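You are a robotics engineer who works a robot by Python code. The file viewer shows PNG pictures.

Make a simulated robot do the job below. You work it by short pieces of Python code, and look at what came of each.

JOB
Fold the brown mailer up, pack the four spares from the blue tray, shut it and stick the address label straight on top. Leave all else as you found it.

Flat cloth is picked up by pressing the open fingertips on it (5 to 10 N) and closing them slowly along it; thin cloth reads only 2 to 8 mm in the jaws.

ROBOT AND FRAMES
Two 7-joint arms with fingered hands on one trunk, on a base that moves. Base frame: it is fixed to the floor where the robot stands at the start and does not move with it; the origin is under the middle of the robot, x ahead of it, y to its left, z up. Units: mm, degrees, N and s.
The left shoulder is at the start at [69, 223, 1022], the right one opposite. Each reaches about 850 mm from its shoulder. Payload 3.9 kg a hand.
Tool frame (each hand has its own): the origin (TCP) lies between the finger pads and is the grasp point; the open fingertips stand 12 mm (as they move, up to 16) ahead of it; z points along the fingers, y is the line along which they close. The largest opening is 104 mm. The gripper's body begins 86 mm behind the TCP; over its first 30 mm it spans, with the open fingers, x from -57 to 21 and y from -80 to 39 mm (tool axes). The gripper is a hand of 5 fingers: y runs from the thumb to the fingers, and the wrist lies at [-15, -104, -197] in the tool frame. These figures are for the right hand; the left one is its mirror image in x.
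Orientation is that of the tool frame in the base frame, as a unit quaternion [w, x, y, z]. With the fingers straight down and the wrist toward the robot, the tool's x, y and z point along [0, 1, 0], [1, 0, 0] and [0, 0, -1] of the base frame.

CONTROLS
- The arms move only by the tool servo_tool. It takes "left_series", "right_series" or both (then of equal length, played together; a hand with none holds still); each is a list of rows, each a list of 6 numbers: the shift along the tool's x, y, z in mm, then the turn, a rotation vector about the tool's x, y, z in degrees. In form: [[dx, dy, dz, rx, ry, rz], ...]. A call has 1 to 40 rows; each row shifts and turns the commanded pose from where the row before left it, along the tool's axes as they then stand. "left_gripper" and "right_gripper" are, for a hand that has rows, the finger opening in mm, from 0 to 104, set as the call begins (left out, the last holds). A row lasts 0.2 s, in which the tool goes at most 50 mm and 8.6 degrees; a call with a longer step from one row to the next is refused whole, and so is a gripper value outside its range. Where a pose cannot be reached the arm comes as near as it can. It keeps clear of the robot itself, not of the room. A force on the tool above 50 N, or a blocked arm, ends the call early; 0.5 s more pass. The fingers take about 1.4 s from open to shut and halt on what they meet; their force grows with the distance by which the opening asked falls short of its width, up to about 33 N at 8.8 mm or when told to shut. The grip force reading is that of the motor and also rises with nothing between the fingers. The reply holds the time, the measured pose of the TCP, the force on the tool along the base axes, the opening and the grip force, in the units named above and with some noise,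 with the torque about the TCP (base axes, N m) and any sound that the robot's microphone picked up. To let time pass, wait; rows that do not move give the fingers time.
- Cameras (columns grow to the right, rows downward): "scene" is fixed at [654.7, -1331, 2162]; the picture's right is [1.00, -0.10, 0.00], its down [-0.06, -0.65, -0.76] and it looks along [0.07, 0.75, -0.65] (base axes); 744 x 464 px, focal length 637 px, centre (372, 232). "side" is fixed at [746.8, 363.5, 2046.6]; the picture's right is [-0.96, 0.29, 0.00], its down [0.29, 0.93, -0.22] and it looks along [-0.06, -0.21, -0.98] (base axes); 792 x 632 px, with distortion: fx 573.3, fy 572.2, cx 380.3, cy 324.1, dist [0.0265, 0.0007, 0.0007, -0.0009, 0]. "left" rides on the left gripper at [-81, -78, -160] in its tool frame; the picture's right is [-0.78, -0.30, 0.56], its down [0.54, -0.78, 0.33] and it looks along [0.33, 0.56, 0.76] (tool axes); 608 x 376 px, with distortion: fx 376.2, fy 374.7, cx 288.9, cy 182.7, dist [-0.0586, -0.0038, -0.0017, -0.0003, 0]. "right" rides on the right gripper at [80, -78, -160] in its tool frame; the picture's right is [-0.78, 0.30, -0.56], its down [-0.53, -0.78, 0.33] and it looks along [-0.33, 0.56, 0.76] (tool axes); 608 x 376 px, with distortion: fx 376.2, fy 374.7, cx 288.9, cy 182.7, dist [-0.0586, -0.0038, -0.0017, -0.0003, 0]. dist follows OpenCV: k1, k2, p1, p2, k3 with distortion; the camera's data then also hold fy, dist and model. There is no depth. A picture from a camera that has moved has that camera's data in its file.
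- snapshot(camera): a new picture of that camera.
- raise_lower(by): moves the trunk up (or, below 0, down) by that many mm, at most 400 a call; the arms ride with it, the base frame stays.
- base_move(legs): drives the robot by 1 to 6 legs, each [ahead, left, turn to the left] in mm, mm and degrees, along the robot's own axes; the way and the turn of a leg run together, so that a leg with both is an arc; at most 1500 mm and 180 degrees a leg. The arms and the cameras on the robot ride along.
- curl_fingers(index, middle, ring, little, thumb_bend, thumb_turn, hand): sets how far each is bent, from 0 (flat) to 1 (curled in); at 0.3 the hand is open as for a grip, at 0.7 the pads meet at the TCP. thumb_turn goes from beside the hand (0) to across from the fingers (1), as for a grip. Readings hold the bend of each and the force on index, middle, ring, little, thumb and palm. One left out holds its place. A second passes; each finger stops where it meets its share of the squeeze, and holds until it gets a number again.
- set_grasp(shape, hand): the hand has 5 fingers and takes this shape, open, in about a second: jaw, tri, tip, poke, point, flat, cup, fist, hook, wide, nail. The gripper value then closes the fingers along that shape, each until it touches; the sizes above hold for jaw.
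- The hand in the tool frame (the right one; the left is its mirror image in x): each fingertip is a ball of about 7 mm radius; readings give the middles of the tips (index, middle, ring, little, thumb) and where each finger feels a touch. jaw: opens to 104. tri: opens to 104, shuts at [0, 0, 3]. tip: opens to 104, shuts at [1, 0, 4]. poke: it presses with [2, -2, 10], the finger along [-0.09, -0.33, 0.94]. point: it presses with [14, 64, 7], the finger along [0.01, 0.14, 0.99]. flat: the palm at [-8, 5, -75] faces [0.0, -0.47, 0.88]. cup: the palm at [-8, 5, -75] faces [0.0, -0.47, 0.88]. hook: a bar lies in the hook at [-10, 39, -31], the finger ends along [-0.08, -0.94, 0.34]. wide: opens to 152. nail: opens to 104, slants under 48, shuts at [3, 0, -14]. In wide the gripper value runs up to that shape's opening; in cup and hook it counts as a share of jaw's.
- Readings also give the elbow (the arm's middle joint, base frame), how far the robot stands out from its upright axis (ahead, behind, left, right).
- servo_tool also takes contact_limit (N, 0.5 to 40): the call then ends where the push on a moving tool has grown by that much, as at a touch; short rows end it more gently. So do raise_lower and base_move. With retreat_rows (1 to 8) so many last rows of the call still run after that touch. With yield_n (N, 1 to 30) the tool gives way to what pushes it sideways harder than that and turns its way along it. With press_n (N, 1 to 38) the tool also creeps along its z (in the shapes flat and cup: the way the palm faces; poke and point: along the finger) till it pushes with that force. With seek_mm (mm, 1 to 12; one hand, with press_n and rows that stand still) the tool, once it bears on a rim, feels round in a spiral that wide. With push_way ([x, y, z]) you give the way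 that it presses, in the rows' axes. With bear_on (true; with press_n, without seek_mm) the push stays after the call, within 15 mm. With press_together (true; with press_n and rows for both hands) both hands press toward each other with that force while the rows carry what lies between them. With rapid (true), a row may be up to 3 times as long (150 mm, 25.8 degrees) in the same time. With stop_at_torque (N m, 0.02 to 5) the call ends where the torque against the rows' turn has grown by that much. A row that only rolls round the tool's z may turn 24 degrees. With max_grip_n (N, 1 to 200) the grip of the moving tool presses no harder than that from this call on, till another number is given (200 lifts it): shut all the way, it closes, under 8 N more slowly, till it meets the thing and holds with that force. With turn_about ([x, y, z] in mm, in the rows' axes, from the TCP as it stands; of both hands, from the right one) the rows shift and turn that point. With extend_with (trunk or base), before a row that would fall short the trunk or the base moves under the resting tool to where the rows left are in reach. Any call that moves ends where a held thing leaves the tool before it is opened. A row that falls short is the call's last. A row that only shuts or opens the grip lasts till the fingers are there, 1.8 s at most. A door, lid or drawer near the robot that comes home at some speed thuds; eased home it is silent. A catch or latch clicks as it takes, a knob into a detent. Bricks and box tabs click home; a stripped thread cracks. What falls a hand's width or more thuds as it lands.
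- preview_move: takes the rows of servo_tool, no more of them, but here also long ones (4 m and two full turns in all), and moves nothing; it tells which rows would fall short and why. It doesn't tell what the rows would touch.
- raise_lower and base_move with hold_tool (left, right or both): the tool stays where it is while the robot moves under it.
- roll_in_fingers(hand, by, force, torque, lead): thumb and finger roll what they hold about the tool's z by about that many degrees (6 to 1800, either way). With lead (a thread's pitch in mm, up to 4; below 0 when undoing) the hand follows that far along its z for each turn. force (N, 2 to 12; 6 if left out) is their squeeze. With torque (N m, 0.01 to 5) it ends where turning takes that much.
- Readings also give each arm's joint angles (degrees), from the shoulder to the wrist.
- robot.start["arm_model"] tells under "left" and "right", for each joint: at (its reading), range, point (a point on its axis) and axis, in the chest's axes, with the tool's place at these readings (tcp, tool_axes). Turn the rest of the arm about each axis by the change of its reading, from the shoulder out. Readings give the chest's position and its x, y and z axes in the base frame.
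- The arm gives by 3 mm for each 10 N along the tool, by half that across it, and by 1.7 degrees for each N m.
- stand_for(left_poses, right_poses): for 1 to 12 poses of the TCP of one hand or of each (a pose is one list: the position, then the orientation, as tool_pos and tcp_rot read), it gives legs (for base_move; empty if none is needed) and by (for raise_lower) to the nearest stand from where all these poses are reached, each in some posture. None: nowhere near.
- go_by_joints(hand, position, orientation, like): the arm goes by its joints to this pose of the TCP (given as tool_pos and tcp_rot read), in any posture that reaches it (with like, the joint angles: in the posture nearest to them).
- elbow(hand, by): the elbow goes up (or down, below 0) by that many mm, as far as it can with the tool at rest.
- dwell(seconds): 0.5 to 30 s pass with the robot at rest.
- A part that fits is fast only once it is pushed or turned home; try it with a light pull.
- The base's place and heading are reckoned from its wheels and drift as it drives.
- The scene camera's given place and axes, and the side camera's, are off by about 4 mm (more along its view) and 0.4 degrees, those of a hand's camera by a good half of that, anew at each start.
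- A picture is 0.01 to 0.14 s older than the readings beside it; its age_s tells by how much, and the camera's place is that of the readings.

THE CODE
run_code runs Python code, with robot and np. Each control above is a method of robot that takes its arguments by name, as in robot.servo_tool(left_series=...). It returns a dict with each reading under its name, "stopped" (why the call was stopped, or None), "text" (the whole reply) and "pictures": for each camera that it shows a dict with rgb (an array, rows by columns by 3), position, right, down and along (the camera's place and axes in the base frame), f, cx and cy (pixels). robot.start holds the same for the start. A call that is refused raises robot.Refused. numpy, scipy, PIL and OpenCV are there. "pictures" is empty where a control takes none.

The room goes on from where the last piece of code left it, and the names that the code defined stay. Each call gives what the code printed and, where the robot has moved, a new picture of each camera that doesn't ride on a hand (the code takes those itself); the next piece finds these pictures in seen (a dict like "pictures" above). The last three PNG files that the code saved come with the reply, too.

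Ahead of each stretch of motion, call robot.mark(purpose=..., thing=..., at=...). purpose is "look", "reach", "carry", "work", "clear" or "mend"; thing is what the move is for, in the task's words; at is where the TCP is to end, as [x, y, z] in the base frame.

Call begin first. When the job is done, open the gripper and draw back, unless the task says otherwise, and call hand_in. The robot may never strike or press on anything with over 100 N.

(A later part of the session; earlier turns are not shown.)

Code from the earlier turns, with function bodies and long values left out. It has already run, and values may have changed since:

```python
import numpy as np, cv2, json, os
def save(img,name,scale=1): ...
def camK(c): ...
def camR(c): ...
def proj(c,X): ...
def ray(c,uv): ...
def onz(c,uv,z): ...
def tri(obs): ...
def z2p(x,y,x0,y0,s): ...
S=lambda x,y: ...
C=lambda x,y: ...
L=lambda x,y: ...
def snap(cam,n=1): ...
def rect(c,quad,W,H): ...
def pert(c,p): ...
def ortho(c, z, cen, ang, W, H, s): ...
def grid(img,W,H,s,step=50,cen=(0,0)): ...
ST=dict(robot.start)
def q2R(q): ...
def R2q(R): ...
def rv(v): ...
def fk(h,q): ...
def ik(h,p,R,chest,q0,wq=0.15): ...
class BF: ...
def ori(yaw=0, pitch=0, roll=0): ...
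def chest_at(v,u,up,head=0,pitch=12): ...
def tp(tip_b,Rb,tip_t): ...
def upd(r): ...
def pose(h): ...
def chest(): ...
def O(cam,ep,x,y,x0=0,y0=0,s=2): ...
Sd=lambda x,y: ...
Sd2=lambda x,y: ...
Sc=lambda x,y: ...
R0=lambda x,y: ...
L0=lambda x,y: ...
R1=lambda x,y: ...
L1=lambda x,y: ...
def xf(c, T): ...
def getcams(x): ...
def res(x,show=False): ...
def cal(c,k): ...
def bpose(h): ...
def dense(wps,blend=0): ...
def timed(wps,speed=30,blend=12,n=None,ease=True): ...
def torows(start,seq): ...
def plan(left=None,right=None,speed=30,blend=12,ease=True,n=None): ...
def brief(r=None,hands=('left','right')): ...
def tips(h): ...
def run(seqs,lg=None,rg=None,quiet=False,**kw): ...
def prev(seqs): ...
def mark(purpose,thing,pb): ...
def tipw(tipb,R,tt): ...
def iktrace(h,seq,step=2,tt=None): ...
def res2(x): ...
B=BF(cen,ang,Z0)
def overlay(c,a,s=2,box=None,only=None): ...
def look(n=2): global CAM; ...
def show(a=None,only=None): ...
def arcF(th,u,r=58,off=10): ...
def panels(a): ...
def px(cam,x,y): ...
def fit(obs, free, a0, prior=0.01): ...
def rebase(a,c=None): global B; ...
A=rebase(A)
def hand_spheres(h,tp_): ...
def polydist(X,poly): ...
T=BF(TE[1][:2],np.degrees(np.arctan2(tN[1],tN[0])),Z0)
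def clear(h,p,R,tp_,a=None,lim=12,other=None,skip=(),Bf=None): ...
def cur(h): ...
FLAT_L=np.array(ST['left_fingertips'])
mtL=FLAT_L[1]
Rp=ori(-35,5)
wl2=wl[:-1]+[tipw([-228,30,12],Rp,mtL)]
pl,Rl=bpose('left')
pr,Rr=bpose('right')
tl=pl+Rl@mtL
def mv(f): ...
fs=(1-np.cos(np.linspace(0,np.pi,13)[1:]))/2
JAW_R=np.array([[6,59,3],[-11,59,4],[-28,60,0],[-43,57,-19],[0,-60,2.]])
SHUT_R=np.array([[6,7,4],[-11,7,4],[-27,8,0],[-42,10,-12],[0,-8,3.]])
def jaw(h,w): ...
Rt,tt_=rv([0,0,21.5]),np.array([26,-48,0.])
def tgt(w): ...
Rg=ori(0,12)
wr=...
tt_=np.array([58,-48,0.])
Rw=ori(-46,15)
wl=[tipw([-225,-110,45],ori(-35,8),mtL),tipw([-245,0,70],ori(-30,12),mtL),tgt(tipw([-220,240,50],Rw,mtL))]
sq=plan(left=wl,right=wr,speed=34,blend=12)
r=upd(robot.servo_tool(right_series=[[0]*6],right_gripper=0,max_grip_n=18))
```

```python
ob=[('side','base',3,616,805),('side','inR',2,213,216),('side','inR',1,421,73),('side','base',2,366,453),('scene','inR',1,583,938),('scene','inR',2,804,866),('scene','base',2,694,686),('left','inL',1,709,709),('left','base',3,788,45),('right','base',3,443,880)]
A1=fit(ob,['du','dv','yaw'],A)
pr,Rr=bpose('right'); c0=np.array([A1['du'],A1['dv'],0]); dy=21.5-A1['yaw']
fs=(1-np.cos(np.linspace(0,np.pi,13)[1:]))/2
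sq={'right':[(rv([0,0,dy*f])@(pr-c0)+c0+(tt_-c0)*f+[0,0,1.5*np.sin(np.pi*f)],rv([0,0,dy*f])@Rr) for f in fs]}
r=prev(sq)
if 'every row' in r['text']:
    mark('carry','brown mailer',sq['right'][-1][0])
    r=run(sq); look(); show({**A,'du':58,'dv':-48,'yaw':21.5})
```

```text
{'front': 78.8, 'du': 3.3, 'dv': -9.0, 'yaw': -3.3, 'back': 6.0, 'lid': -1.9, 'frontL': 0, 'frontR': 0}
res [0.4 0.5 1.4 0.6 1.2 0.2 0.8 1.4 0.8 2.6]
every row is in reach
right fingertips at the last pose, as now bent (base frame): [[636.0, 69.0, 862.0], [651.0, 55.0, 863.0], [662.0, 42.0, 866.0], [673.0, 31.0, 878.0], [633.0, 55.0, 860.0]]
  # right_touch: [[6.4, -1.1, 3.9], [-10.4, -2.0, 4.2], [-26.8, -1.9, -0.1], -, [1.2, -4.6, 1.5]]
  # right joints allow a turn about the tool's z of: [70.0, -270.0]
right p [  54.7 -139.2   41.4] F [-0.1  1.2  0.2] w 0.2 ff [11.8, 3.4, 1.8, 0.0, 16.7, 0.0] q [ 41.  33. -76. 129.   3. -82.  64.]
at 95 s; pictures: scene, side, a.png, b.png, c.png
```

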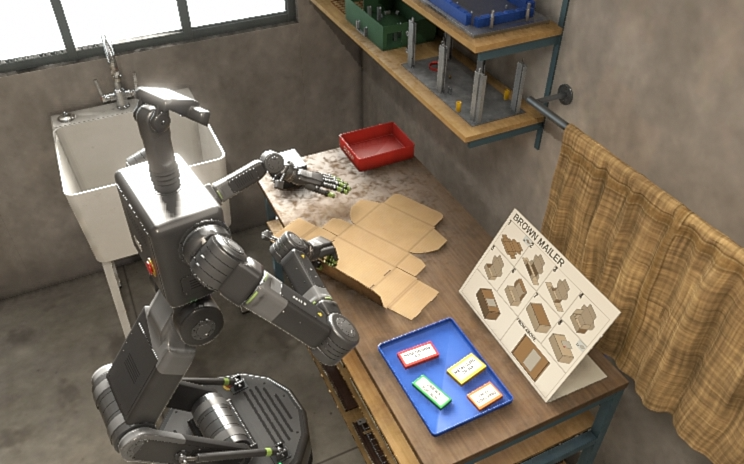

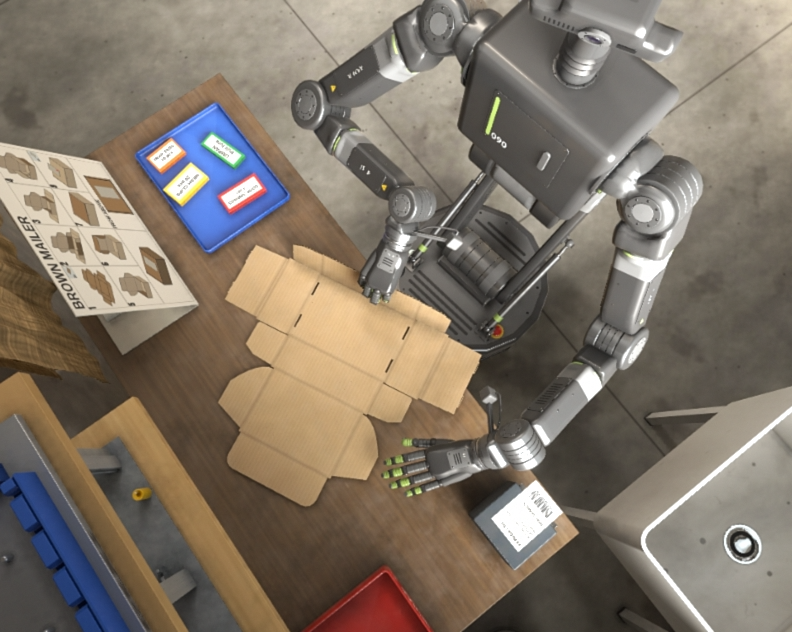

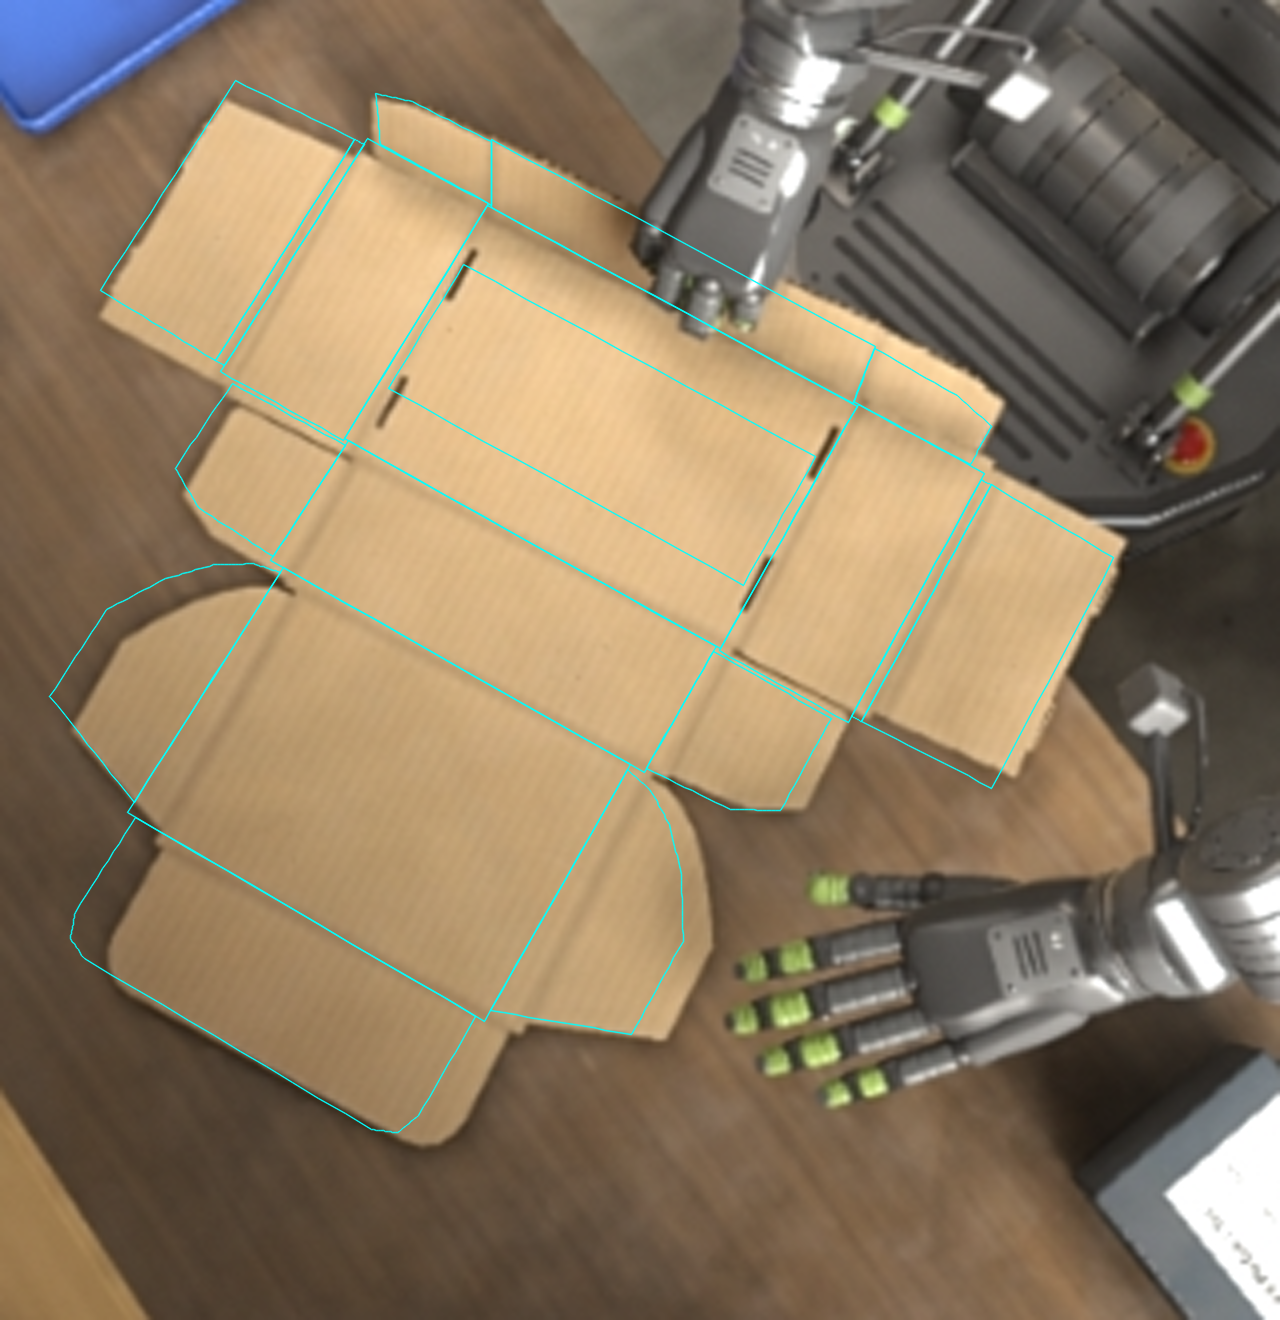

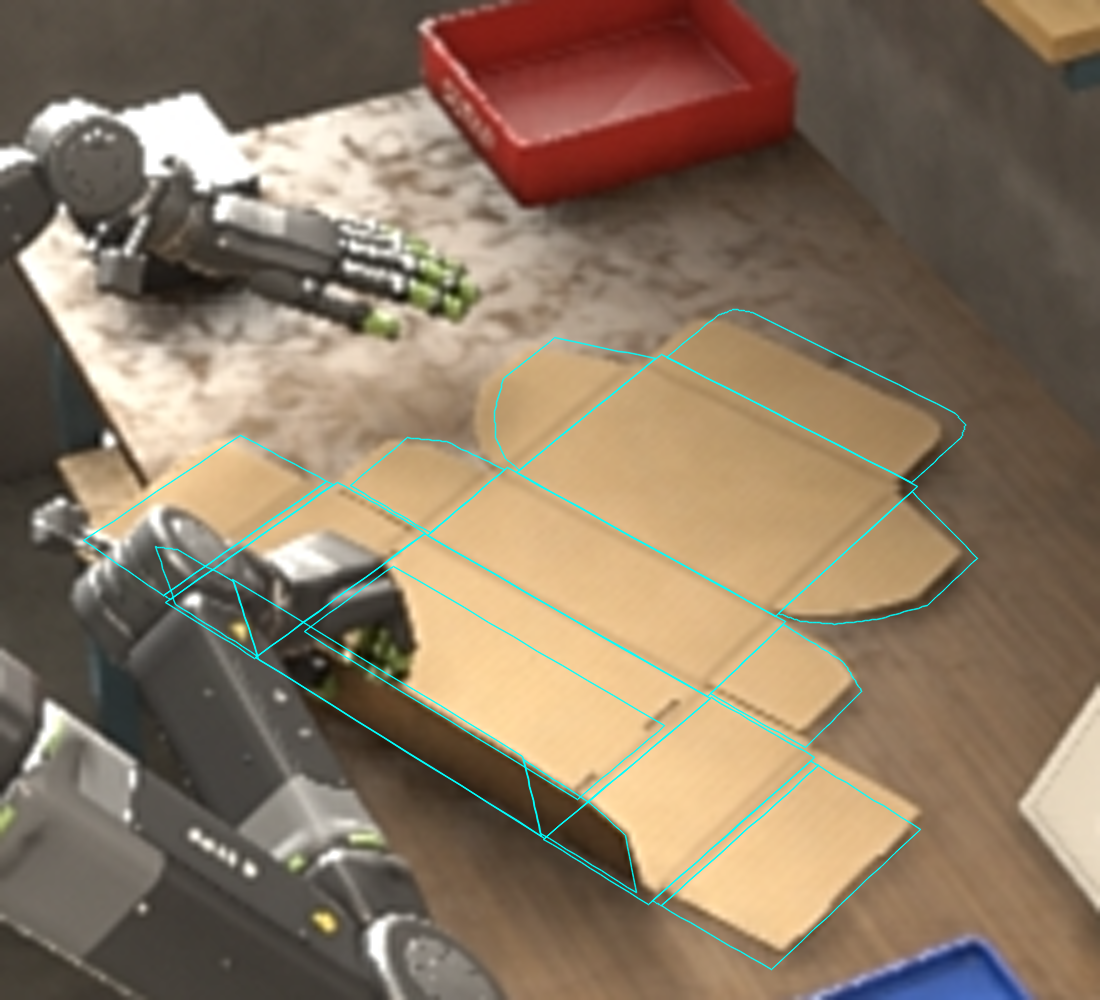

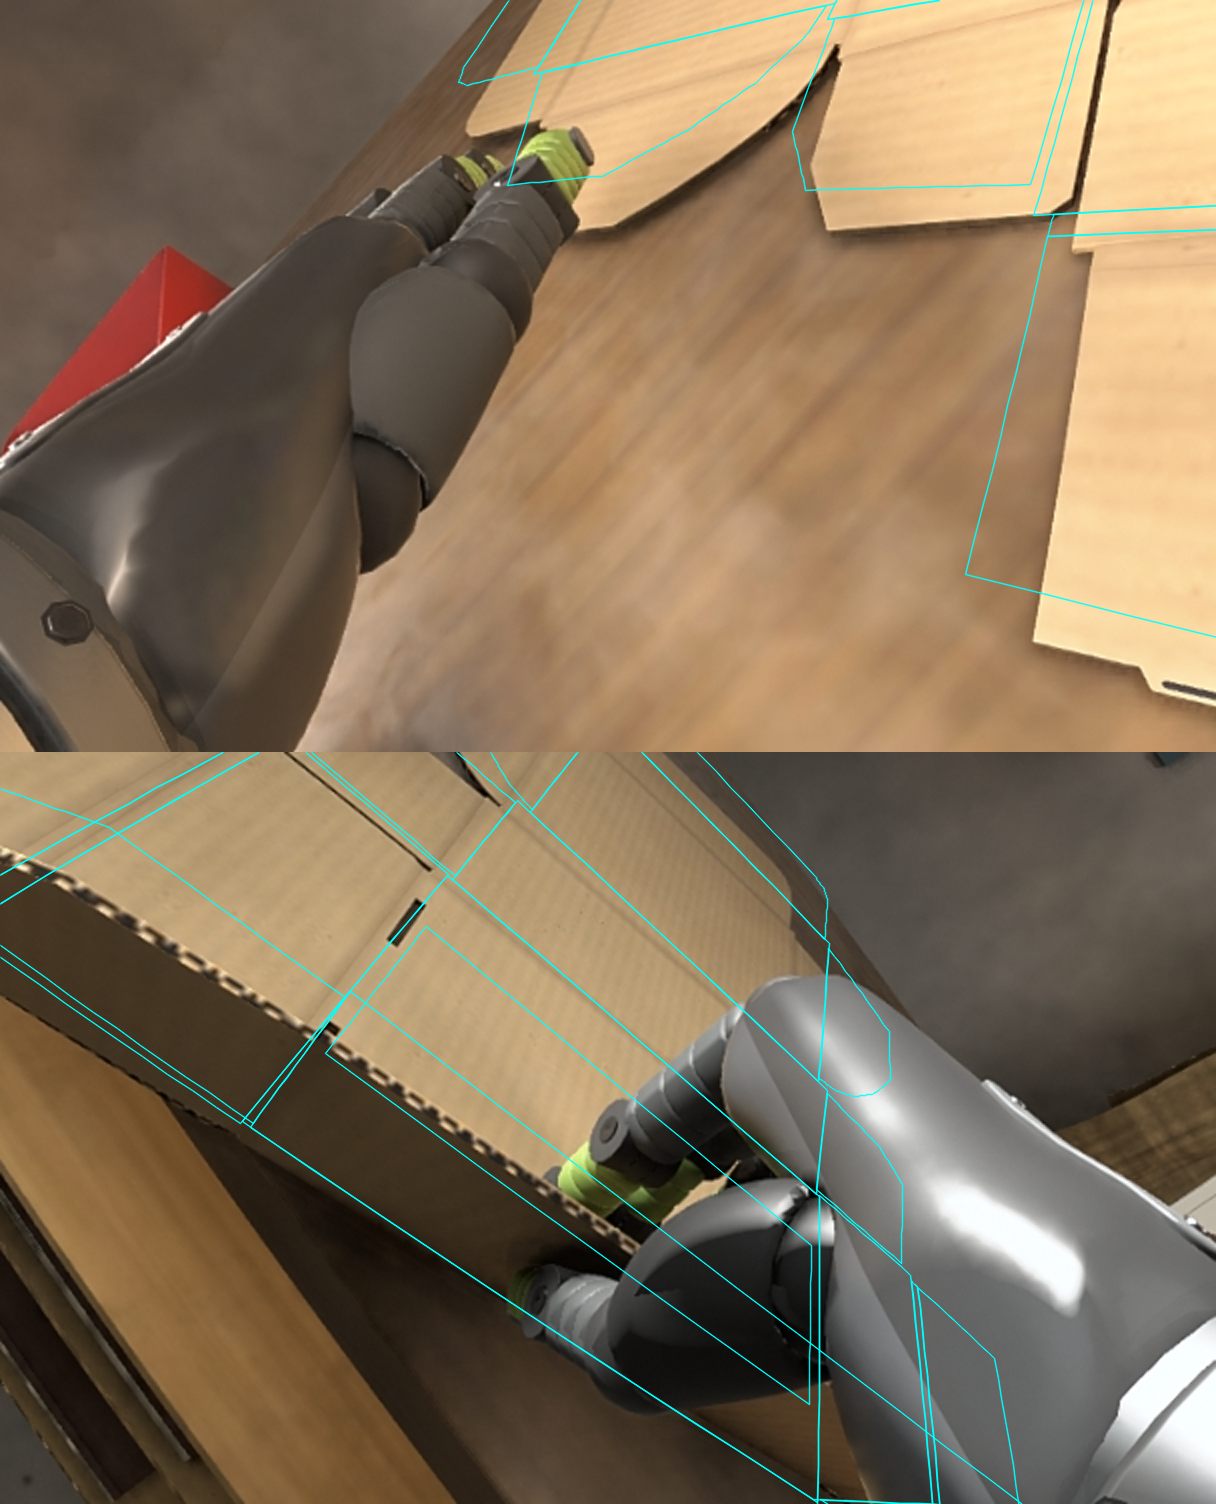

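```python
ob=[('side','base',3,735,652),('side','inR',2,99,317),('side','inR',1,228,99),('side','base',2,352,459),('side','inL',1,1127,544),('side','inL',2,1015,777),('side','wingL',5,665,1041),('side','lid',3,520,1034),('side','lid',2,155,843),
('scene','inR',1,782,950),('scene','inR',2,920,812),('scene','base',2,708,686),('scene','wingR',5,962,550),('left','inL',2,1033,641),('left','backL',2,827,230),('left','lid',0,837,46),('right','base',3,430,869)]
A1=fit(ob,['du','dv','yaw','rx','dz','back'],{**A,'du':58,'dv':-48,'yaw':23})
A1['rx']=0;A1['dz']=0;A1['back']=6
A=rebase(A1); print('table',T.l(B.o),B.ang-T.ang, bpose('right')[0])
CMD={}
def start(h): 
    if h in CMD: return B.l(CMD[h][0]),B.R.T@CMD[h][1]
    return bpose(h)
def plan(left=None,right=None,speed=30,blend=12,ease=True,n=None):
    W={h:[start(h)]+[(np.array(p,float),R) for p,R in w] for h,w in(('left',left),('right',right)) if w}
    if n is None: n=max(len(timed(w,speed,blend,ease=ease)) for w in W.values())
    return {h:timed(w,speed,blend,n,ease) for h,w in W.items()}
def run(seqs,lg=None,rg=None,quiet=False,**kw):
    rows={h:torows(start(h),s) for h,s in seqs.items()}; n=len(next(iter(rows.values())))
    for i in range(0,n,40):
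        a={h+'_series':rw[i:i+40] for h,rw in rows.items()}
        if i==0:
            if lg is not None:a['left_gripper']=lg
            if rg is not None:a['right_gripper']=rg
        r=upd(robot.servo_tool(**a,**kw))
        if r['stopped']: break
    for h,s in seqs.items():
        p,R=s[-1]; free=max(ST[h+'_finger forces'])<0.4 and np.linalg.norm(ST[h+'_wrist_force'])<1.8
        if r['stopped'] or 'press_n' in kw or free: CMD.pop(h,None)
        else: CMD[h]=(B.w(p),B.R@R)
        if not quiet and np.linalg.norm(bpose(h)[0]-p)>2.5: print(h,'off aim by',bpose(h)[0]-p)
    if not quiet: brief(r,list(seqs))
    return r
def prev(seqs):
    a={}
    for h,s in seqs.items():
        if len(s)>40: s=[s[int(round(i))] for i in np.linspace(0,len(s)-1,40)]
        a[h+'_series']=torows(start(h),s)
    r=robot.preview_move(**a); t=[l for l in r['text'].split('\n') if 'fingertips' not in l]; print(*t); return 'every row' in r['text']
pr,Rr=bpose('right'); Rs=ori(0,-3)
hold=tipw([-25,-14,-1],Rs,JAW_R[1])
print(hold[0],clear('right',hold[0]+[0,0,8],Rs,JAW_R,A,lim=25))
sq=plan(right=[(pr+[0,2,0],Rr),((pr+hold[0])/2+[0,4,6],ori(0,3)),(hold[0]+[0,0,12],Rs),hold],speed=7,blend=3)
mark('work','hold the mailer base down',hold[0])
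r=run(sq,rg=104,max_grip_n=200); print(tips('right')); look(); show(A)
```

```text
{'front': 78.8, 'du': 53.2, 'dv': -48.7, 'yaw': 24.3, 'back': 4.6, 'lid': -1.9, 'frontL': 0, 'frontR': 0, 'rx': -1.2, 'dz': -0.6}
res [1.  0.8 1.4 0.5 1.5 0.7 1.3 0.8 0.8 0.6 0.6 0.7 0.4 1.1 0.9 4.2 3.2]
frame [724.9  95.  823.7] 46.9
table [617.2 117.4   0. ] 26.835921633658685 [-35.9 -83.1  41.4]
[-36.  -72.7   6.1] {'middle_tip/base': -2, 'index_tip/base': -1, 'ring_tip/base': 2, 'middle_tip/table': 2, 'index_tip/table': 3, 'ring_tip/table': 6}
right off aim by [-0.9  0.2  5.4]
  # right_touch: [-, [-9.9, 60.4, 10.5], -, -, -]
  # right joints allow a turn about the tool's z of: [40.0, -230.0]
right p [-36.9 -72.6  11.5] F [ 2.  -2.4 12.2] w 95.1 ff [0.0, 12.0, 0.0, 0.0, 0.0, 0.1] q [ 44.  29. -73. 119.  19. -82.  60.]
[[ -42.9  -15.2    6.6]
 [ -25.   -15.4    7.3]
 [  -9.4  -14.2   10.5]
 [   5.4  -17.3   28.1]
 [ -37.3 -132.4   10.2]]
at 99 s; pictures: scene, side, a.png, b.png, c.png
```

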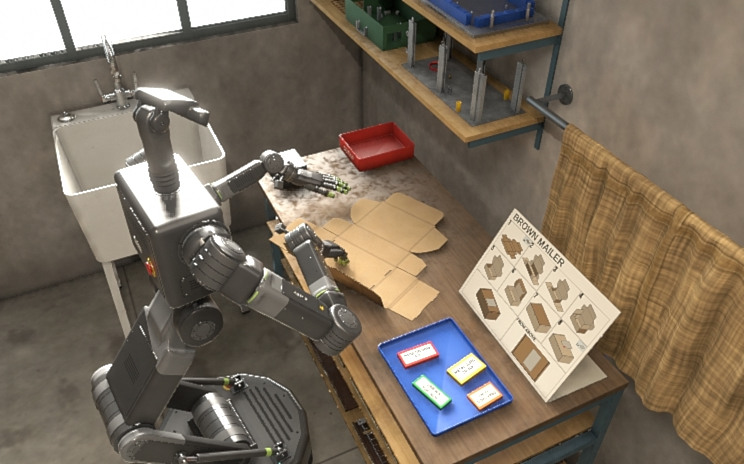

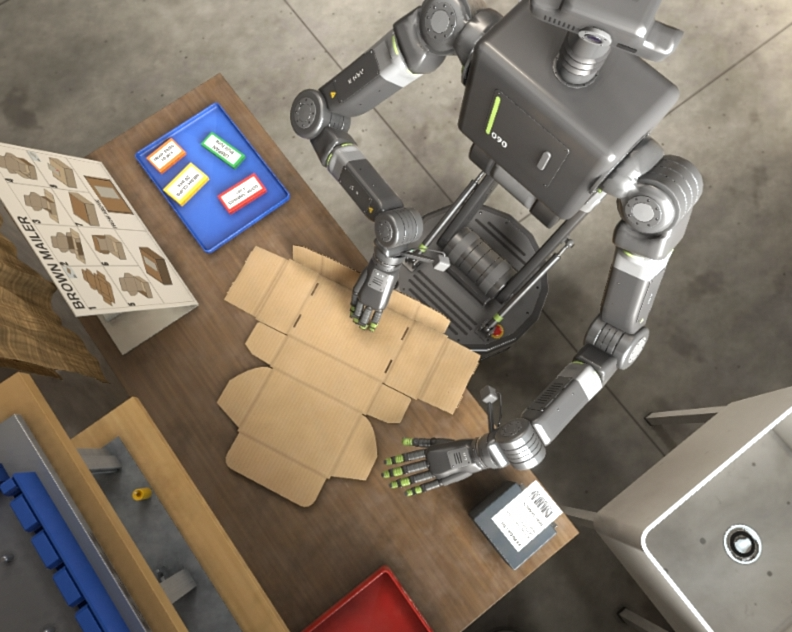

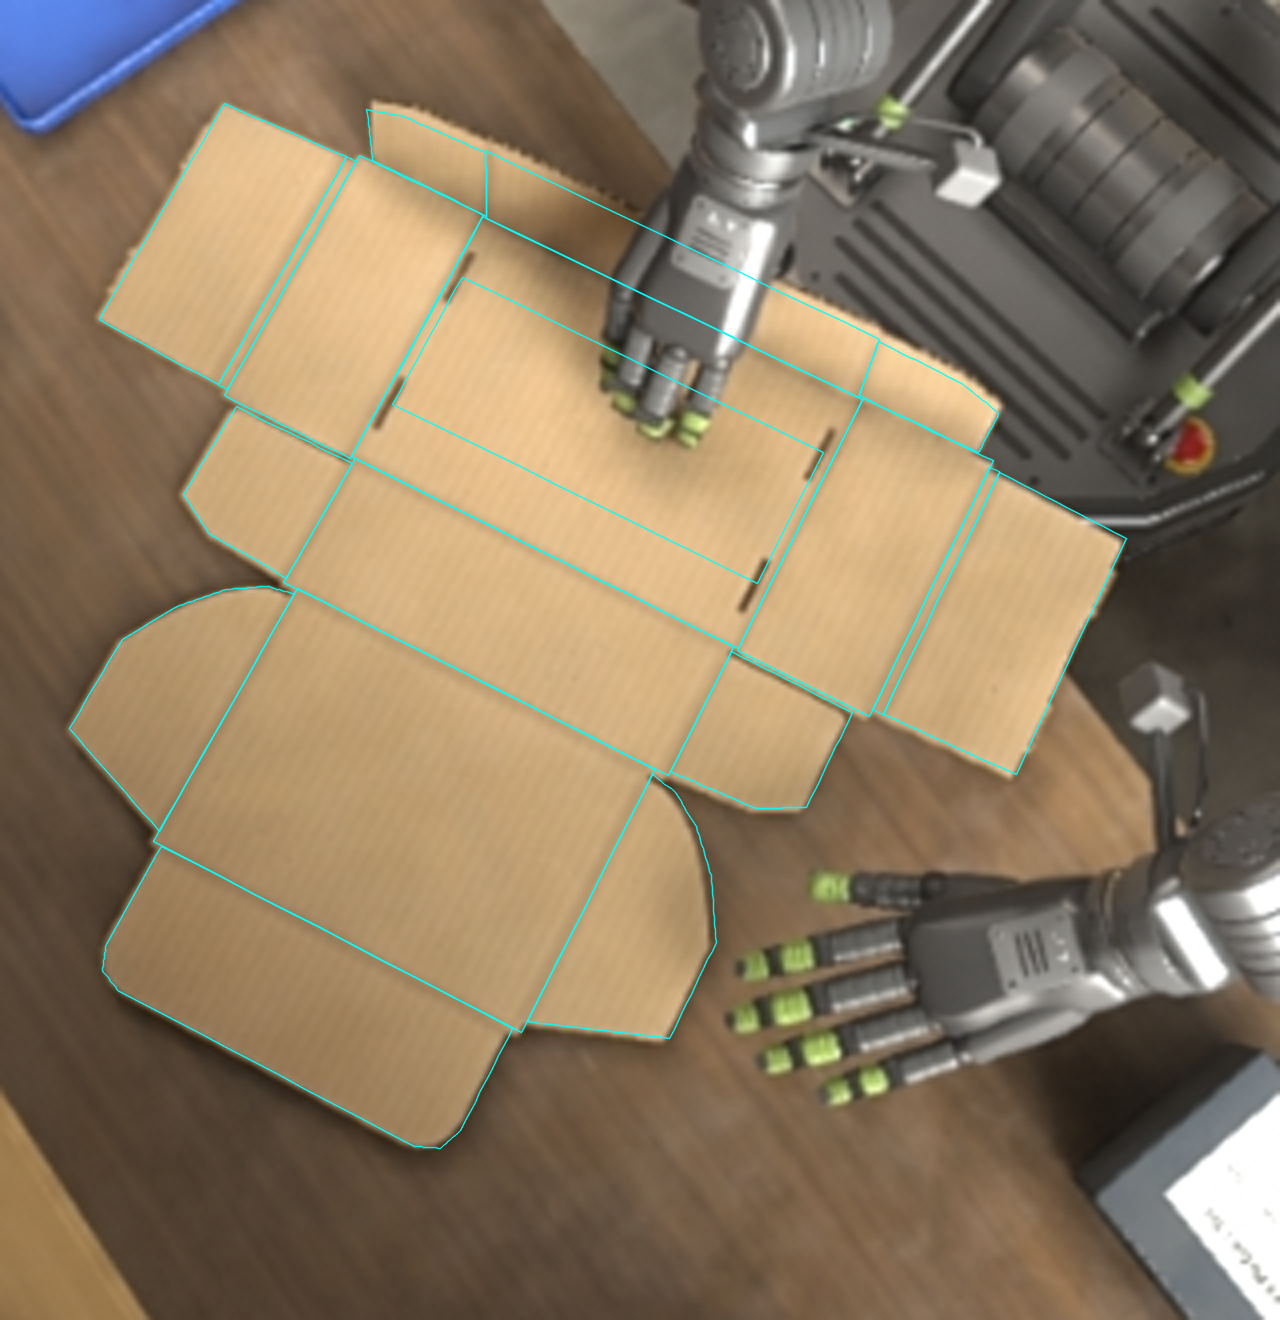

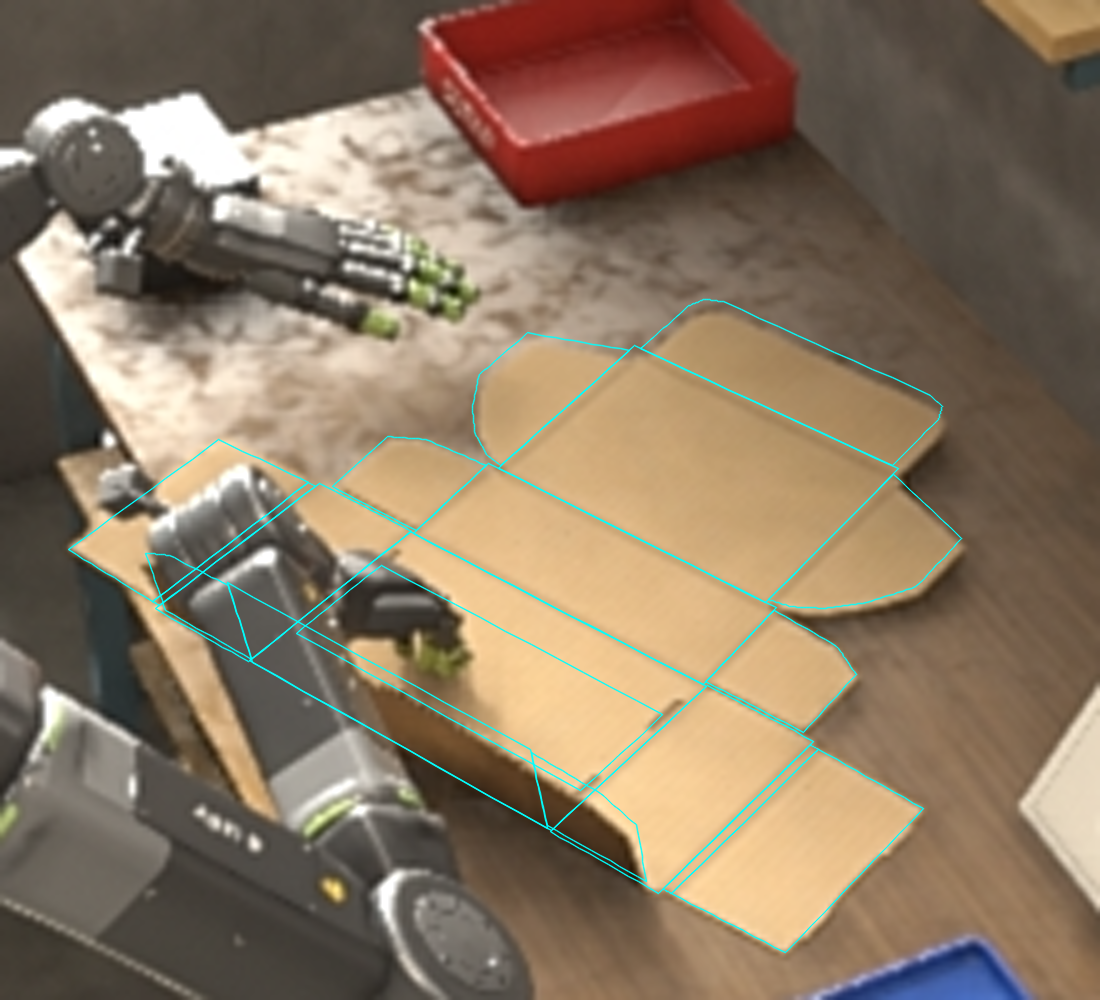

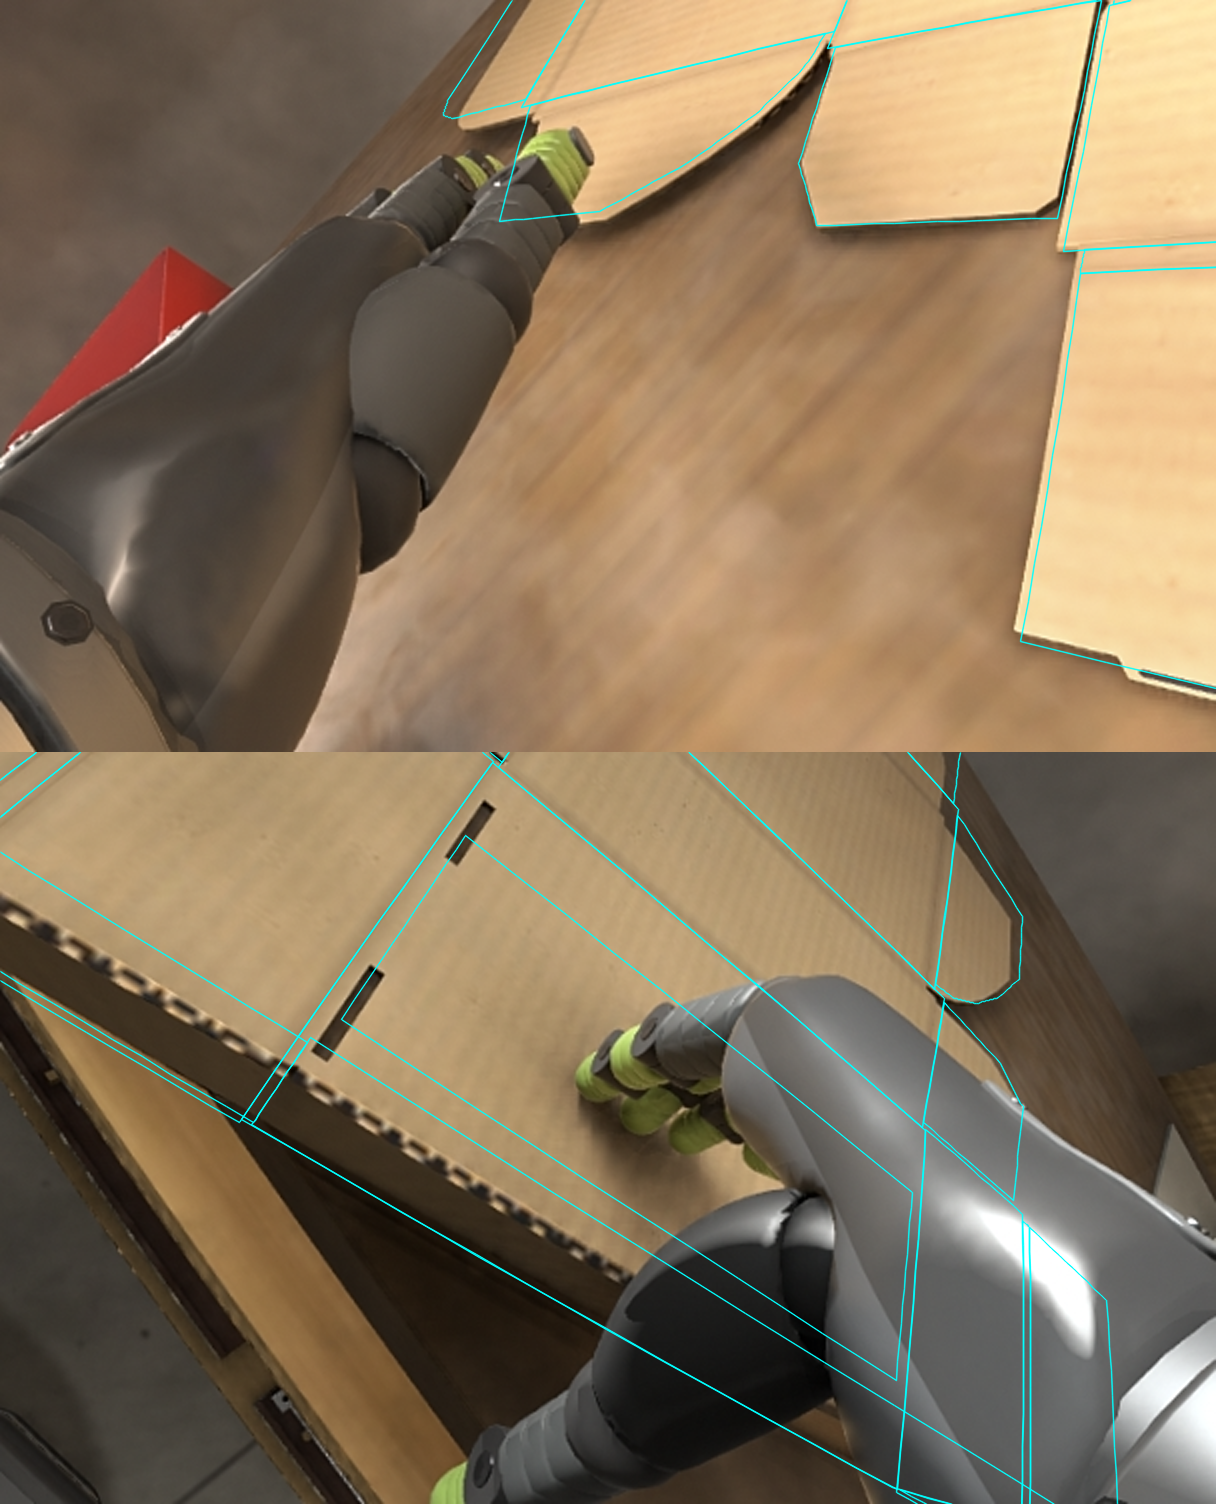

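```python
ob=[('side','base',3,733,652),('side','inR',2,97,318),('side','inR',1,224,101),('side','base',2,350,461),('side','inL',1,1124,546),('side','inL',2,1013,777),('side','wingL',5,663,1043),('side','lid',3,517,1035),('side','lid',2,151,845),
('scene','inR',1,785,950),('scene','inR',2,922,810),('scene','wingR',5,964,549),('scene','wingL',5,535,343),('scene','lid',2,901,477),('left','inL',2,1015,629),('left','backL',2,818,226),('left','backL',3,801,163),('left','lid',0,829,42),('left','wingL',4,604,222),('left','lid',3,537,121),('right','base',3,503,762)]
A1=fit(ob,['du','dv','yaw','back','lid'],A); A=rebase(A1); print(panels(A)['wingL'])
def arcB(th,u,r,off):
    t=np.radians(th); return np.array([u,76.5+r*np.cos(t)+off*np.sin(t),r*np.sin(t)-off*np.cos(t)])
def lidpath(th):
    f=np.clip((th-10)/70,0,1); g=np.clip((th-90)/50,0,1)
    R=ori(-50-35*f+10*g,20-4*f-8*g)
    off=12+16*np.sin(np.radians(min(th,180)))**2
    return tipw(arcB(th,-152+12*f,178-18*f,off),R,mtL)
q=np.array(ST['left_joint angles'])
for th in [10,20,30,45,60,75,90,105,120,135,145]:
    p,R=lidpath(th); q,e,ea,pp=ik('left',B.w(p),B.R@R,chest(),q)
    a={**A,'back':th,'lid':0}
    print(th,np.round(p+R@mtL),np.round(q),round(e),clear('left',p,R,FLAT_L,a,lim=10,other=cur('right')),clear(*cur('right'),a,lim=15,skip=('base','table')))
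```

```text
{'front': 78.8, 'du': 1.5, 'dv': 1.3, 'yaw': -0.0, 'back': 3.6, 'lid': -2.4, 'frontL': 0, 'frontR': 0, 'rx': 0, 'dz': 0}
res [0.7 0.6 1.  1.2 1.7 0.6 1.1 0.5 0.7 0.8 0.9 0.  0.8 0.8 1.  0.8 2.2 4.1 2.4 1.  2.9]
frame [726.9  94.9 823.7] 46.9
[[-107.   156.8    4.9]
 [-122.   159.8    5. ]
 [-140.   170.8    5.2]
 [-158.   189.8    5.6]
 [-175.5  218.8    6.2]
 [-175.5  271.8    7.3]
 [-107.   296.8    7.9]]
10 [-152.  254.   19.] [ 21.  23. -12.  79.  56. -45. -37.] 0 {'middle/wingL': -11, 'middle_tip/wingL': -10, 'index_tip/wingL': -9, 'index/wingL': -7, 'ring_tip/wingL': -2, 'ring/wingL': 1} {'thumb/front': 13}
20 [-150.  246.   47.] [ 24.  28. -16.  81.  63. -49. -38.] 0 {'middle/wingL': -11, 'middle_tip/wingL': -10, 'index_tip/wingL': -7, 'index/wingL': -3, 'ring/wingL': -1, 'ring_tip/wingL': 0} {'thumb/front': 13}
30 [-149.  234.   73.] [ 27.  33. -18.  83.  70. -52. -39.] 0 {'middle/wingL': -9, 'middle_tip/wingL': -9, 'index_tip/wingL': -8, 'ring/wingL': -1, 'ring_tip/wingL': 0, 'index/wingL': 0} {'thumb/front': 13}
45 [-146.  210.  105.] [ 30.  38. -21.  85.  78. -58. -42.] 0 {'middle/wingL': -9, 'index_tip/wingL': -9, 'middle_tip/wingL': -4, 'index/wingL': 0, 'ring/wingL': 5, 'ring_tip/wingL': 6} {'thumb/front': 13}
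60 [-143.  180.  131.] [ 34.  42. -24.  87.  86. -62. -45.] 0 {'index_tip/wingL': -8, 'middle/wingL': -4, 'index/wingL': -3, 'middle_tip/wingL': 3} {'thumb/front': 13}
75 [-141.  144.  149.] [ 37.  46. -28.  90.  92. -66. -49.] 0 {'index/wingL': -9, 'index_tip/wingL': -9, 'middle/wingL': 7} {'thumb/front': 13}
90 [-140.  105.  160.] [ 35.  51. -29.  98.  95. -64. -46.] 0 {'index/wingL': -8, 'index_tip/wingL': -8} {'thumb/front': 13}
105 [-140.   61.  162.] [ 30.  57. -31. 112.  90. -58. -33.] 0 {'index/wingL': -6, 'index_tip/wingL': -6} {'thumb/front': 13}
120 [-140.   17.  151.] [ 26.  63. -33. 124.  81. -53. -20.] 0 {'index_tip/wingL': -5, 'index/wingL': -4} {'thumb/front': 13}
135 [-140.  -22.  127.] [ 21.  66. -36. 133.  69. -50.  -6.] 0 {'index_tip/wingL': -4, 'index/wingL': 0} {'wrist/tuck': -17, 'flange/tuck': -5, 'palm/lid': 9, 'middle/lid': 10, 'flange/lid': 10, 'thumb/front': 13}
145 [-140.  -45.  106.] [ 18.  66. -39. 136.  60. -48.  -1.] 0 {'index_tip/wingL': -3, 'index/wingL': 3, 'middle_tip/wingL': 8} {'flange/tuck': -34, 'palm/lid': -18, 'wrist/tuck': -17, 'palm/tuck': -17, 'flange/lid': -15, 'ring/lid': -12}
at 99 s; pictures: none, as the robot has not moved
```

```python
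Rg=ori(0,12); pg=np.array([-36,-85,42.])
p0,R0_=start('right')
mark('reach','front wall of the mailer',pg)
r=run(plan(right=[(p0+[0,0,14],R0_),(pg,Rg)],speed=12,blend=4),rg=40,quiet=True)
r=upd(robot.servo_tool(right_series=[[0]*6],right_gripper=0,max_grip_n=24)); brief(r,['right'])
pg,Rg=bpose('right'); CMD.pop('right',None)
Rl0=ori(-50,20); Rroll=rv([0,6.5,0])
sq=plan(right=[(pg+[0,0,40],Rroll@Rg)],left=[tipw([-208,232,11],Rl0,mtL)],speed=9,blend=0)
print(clear('left',*sq['left'][-1],FLAT_L,A,lim=20))
mark('work','tilt the mailer to reach under the lid',pg+[0,0,40])
r=run(sq); print(tips('left')); look(); show()
```

```text
# left_mean force: [0.03, -0.11, -0.11]
  # right_mean force: [-0.07, 0.19, 0.07]
  # right_touch: [[4.5, 0.7, 4.1], [-9.6, 0.1, 3.4], [-27.6, -1.8, 0.3], -, [0.6, -3.1, 1.7]]
  # right joints allow a turn about the tool's z of: [70.0, -270.0]
right p [-37.4 -84.3  42.1] F [0.6 0.  0.5] w 0.0 ff [12.1, 4.9, 3.0, 0.4, 20.1, 0.0] q [ 40.  34. -75. 129.   3. -81.  66.]
{'middle_tip/table': 6, 'ring_tip/table': 8, 'index_tip/table': 9, 'little_tip/table': 11, 'wrist/disp': 13, 'index/table': 15}
  # right_touch: [[6.5, 0.3, 3.9], [-10.3, -1.4, 2.8], [-26.0, -3.8, -0.2], [-41.5, -4.0, -12.1], [1.3, -3.0, 2.2]]
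  # left joints allow a turn about the tool's z of: [150.0, -60.0]
  # right joints allow a turn about the tool's z of: [60.0, -260.0]
left p [-272.9  163.1  -42. ] F [-0.6 -0.  -0.8] w 0.1 ff [0.0, 0.0, 0.1, 0.0, 0.0, 0.1] q [ 13.  25.  -2.  85.  60. -50. -43.]
right p [-36.3 -83.6  81.3] F [-0.1 -0.6 -1.2] w 0.0 ff [14.4, 4.3, 2.7, 0.8, 22.1, 0.0] q [ 42.  37. -70. 134.  11. -80.  67.]
[[-202.7  206.5   14.7]
 [-208.4  231.4   13. ]
 [-230.6  240.8   13.8]
 [-265.1  242.7   17.5]
 [-218.4  155.    21.3]]
at 106 s; pictures: scene, side, a.png, b.png, c.png
```

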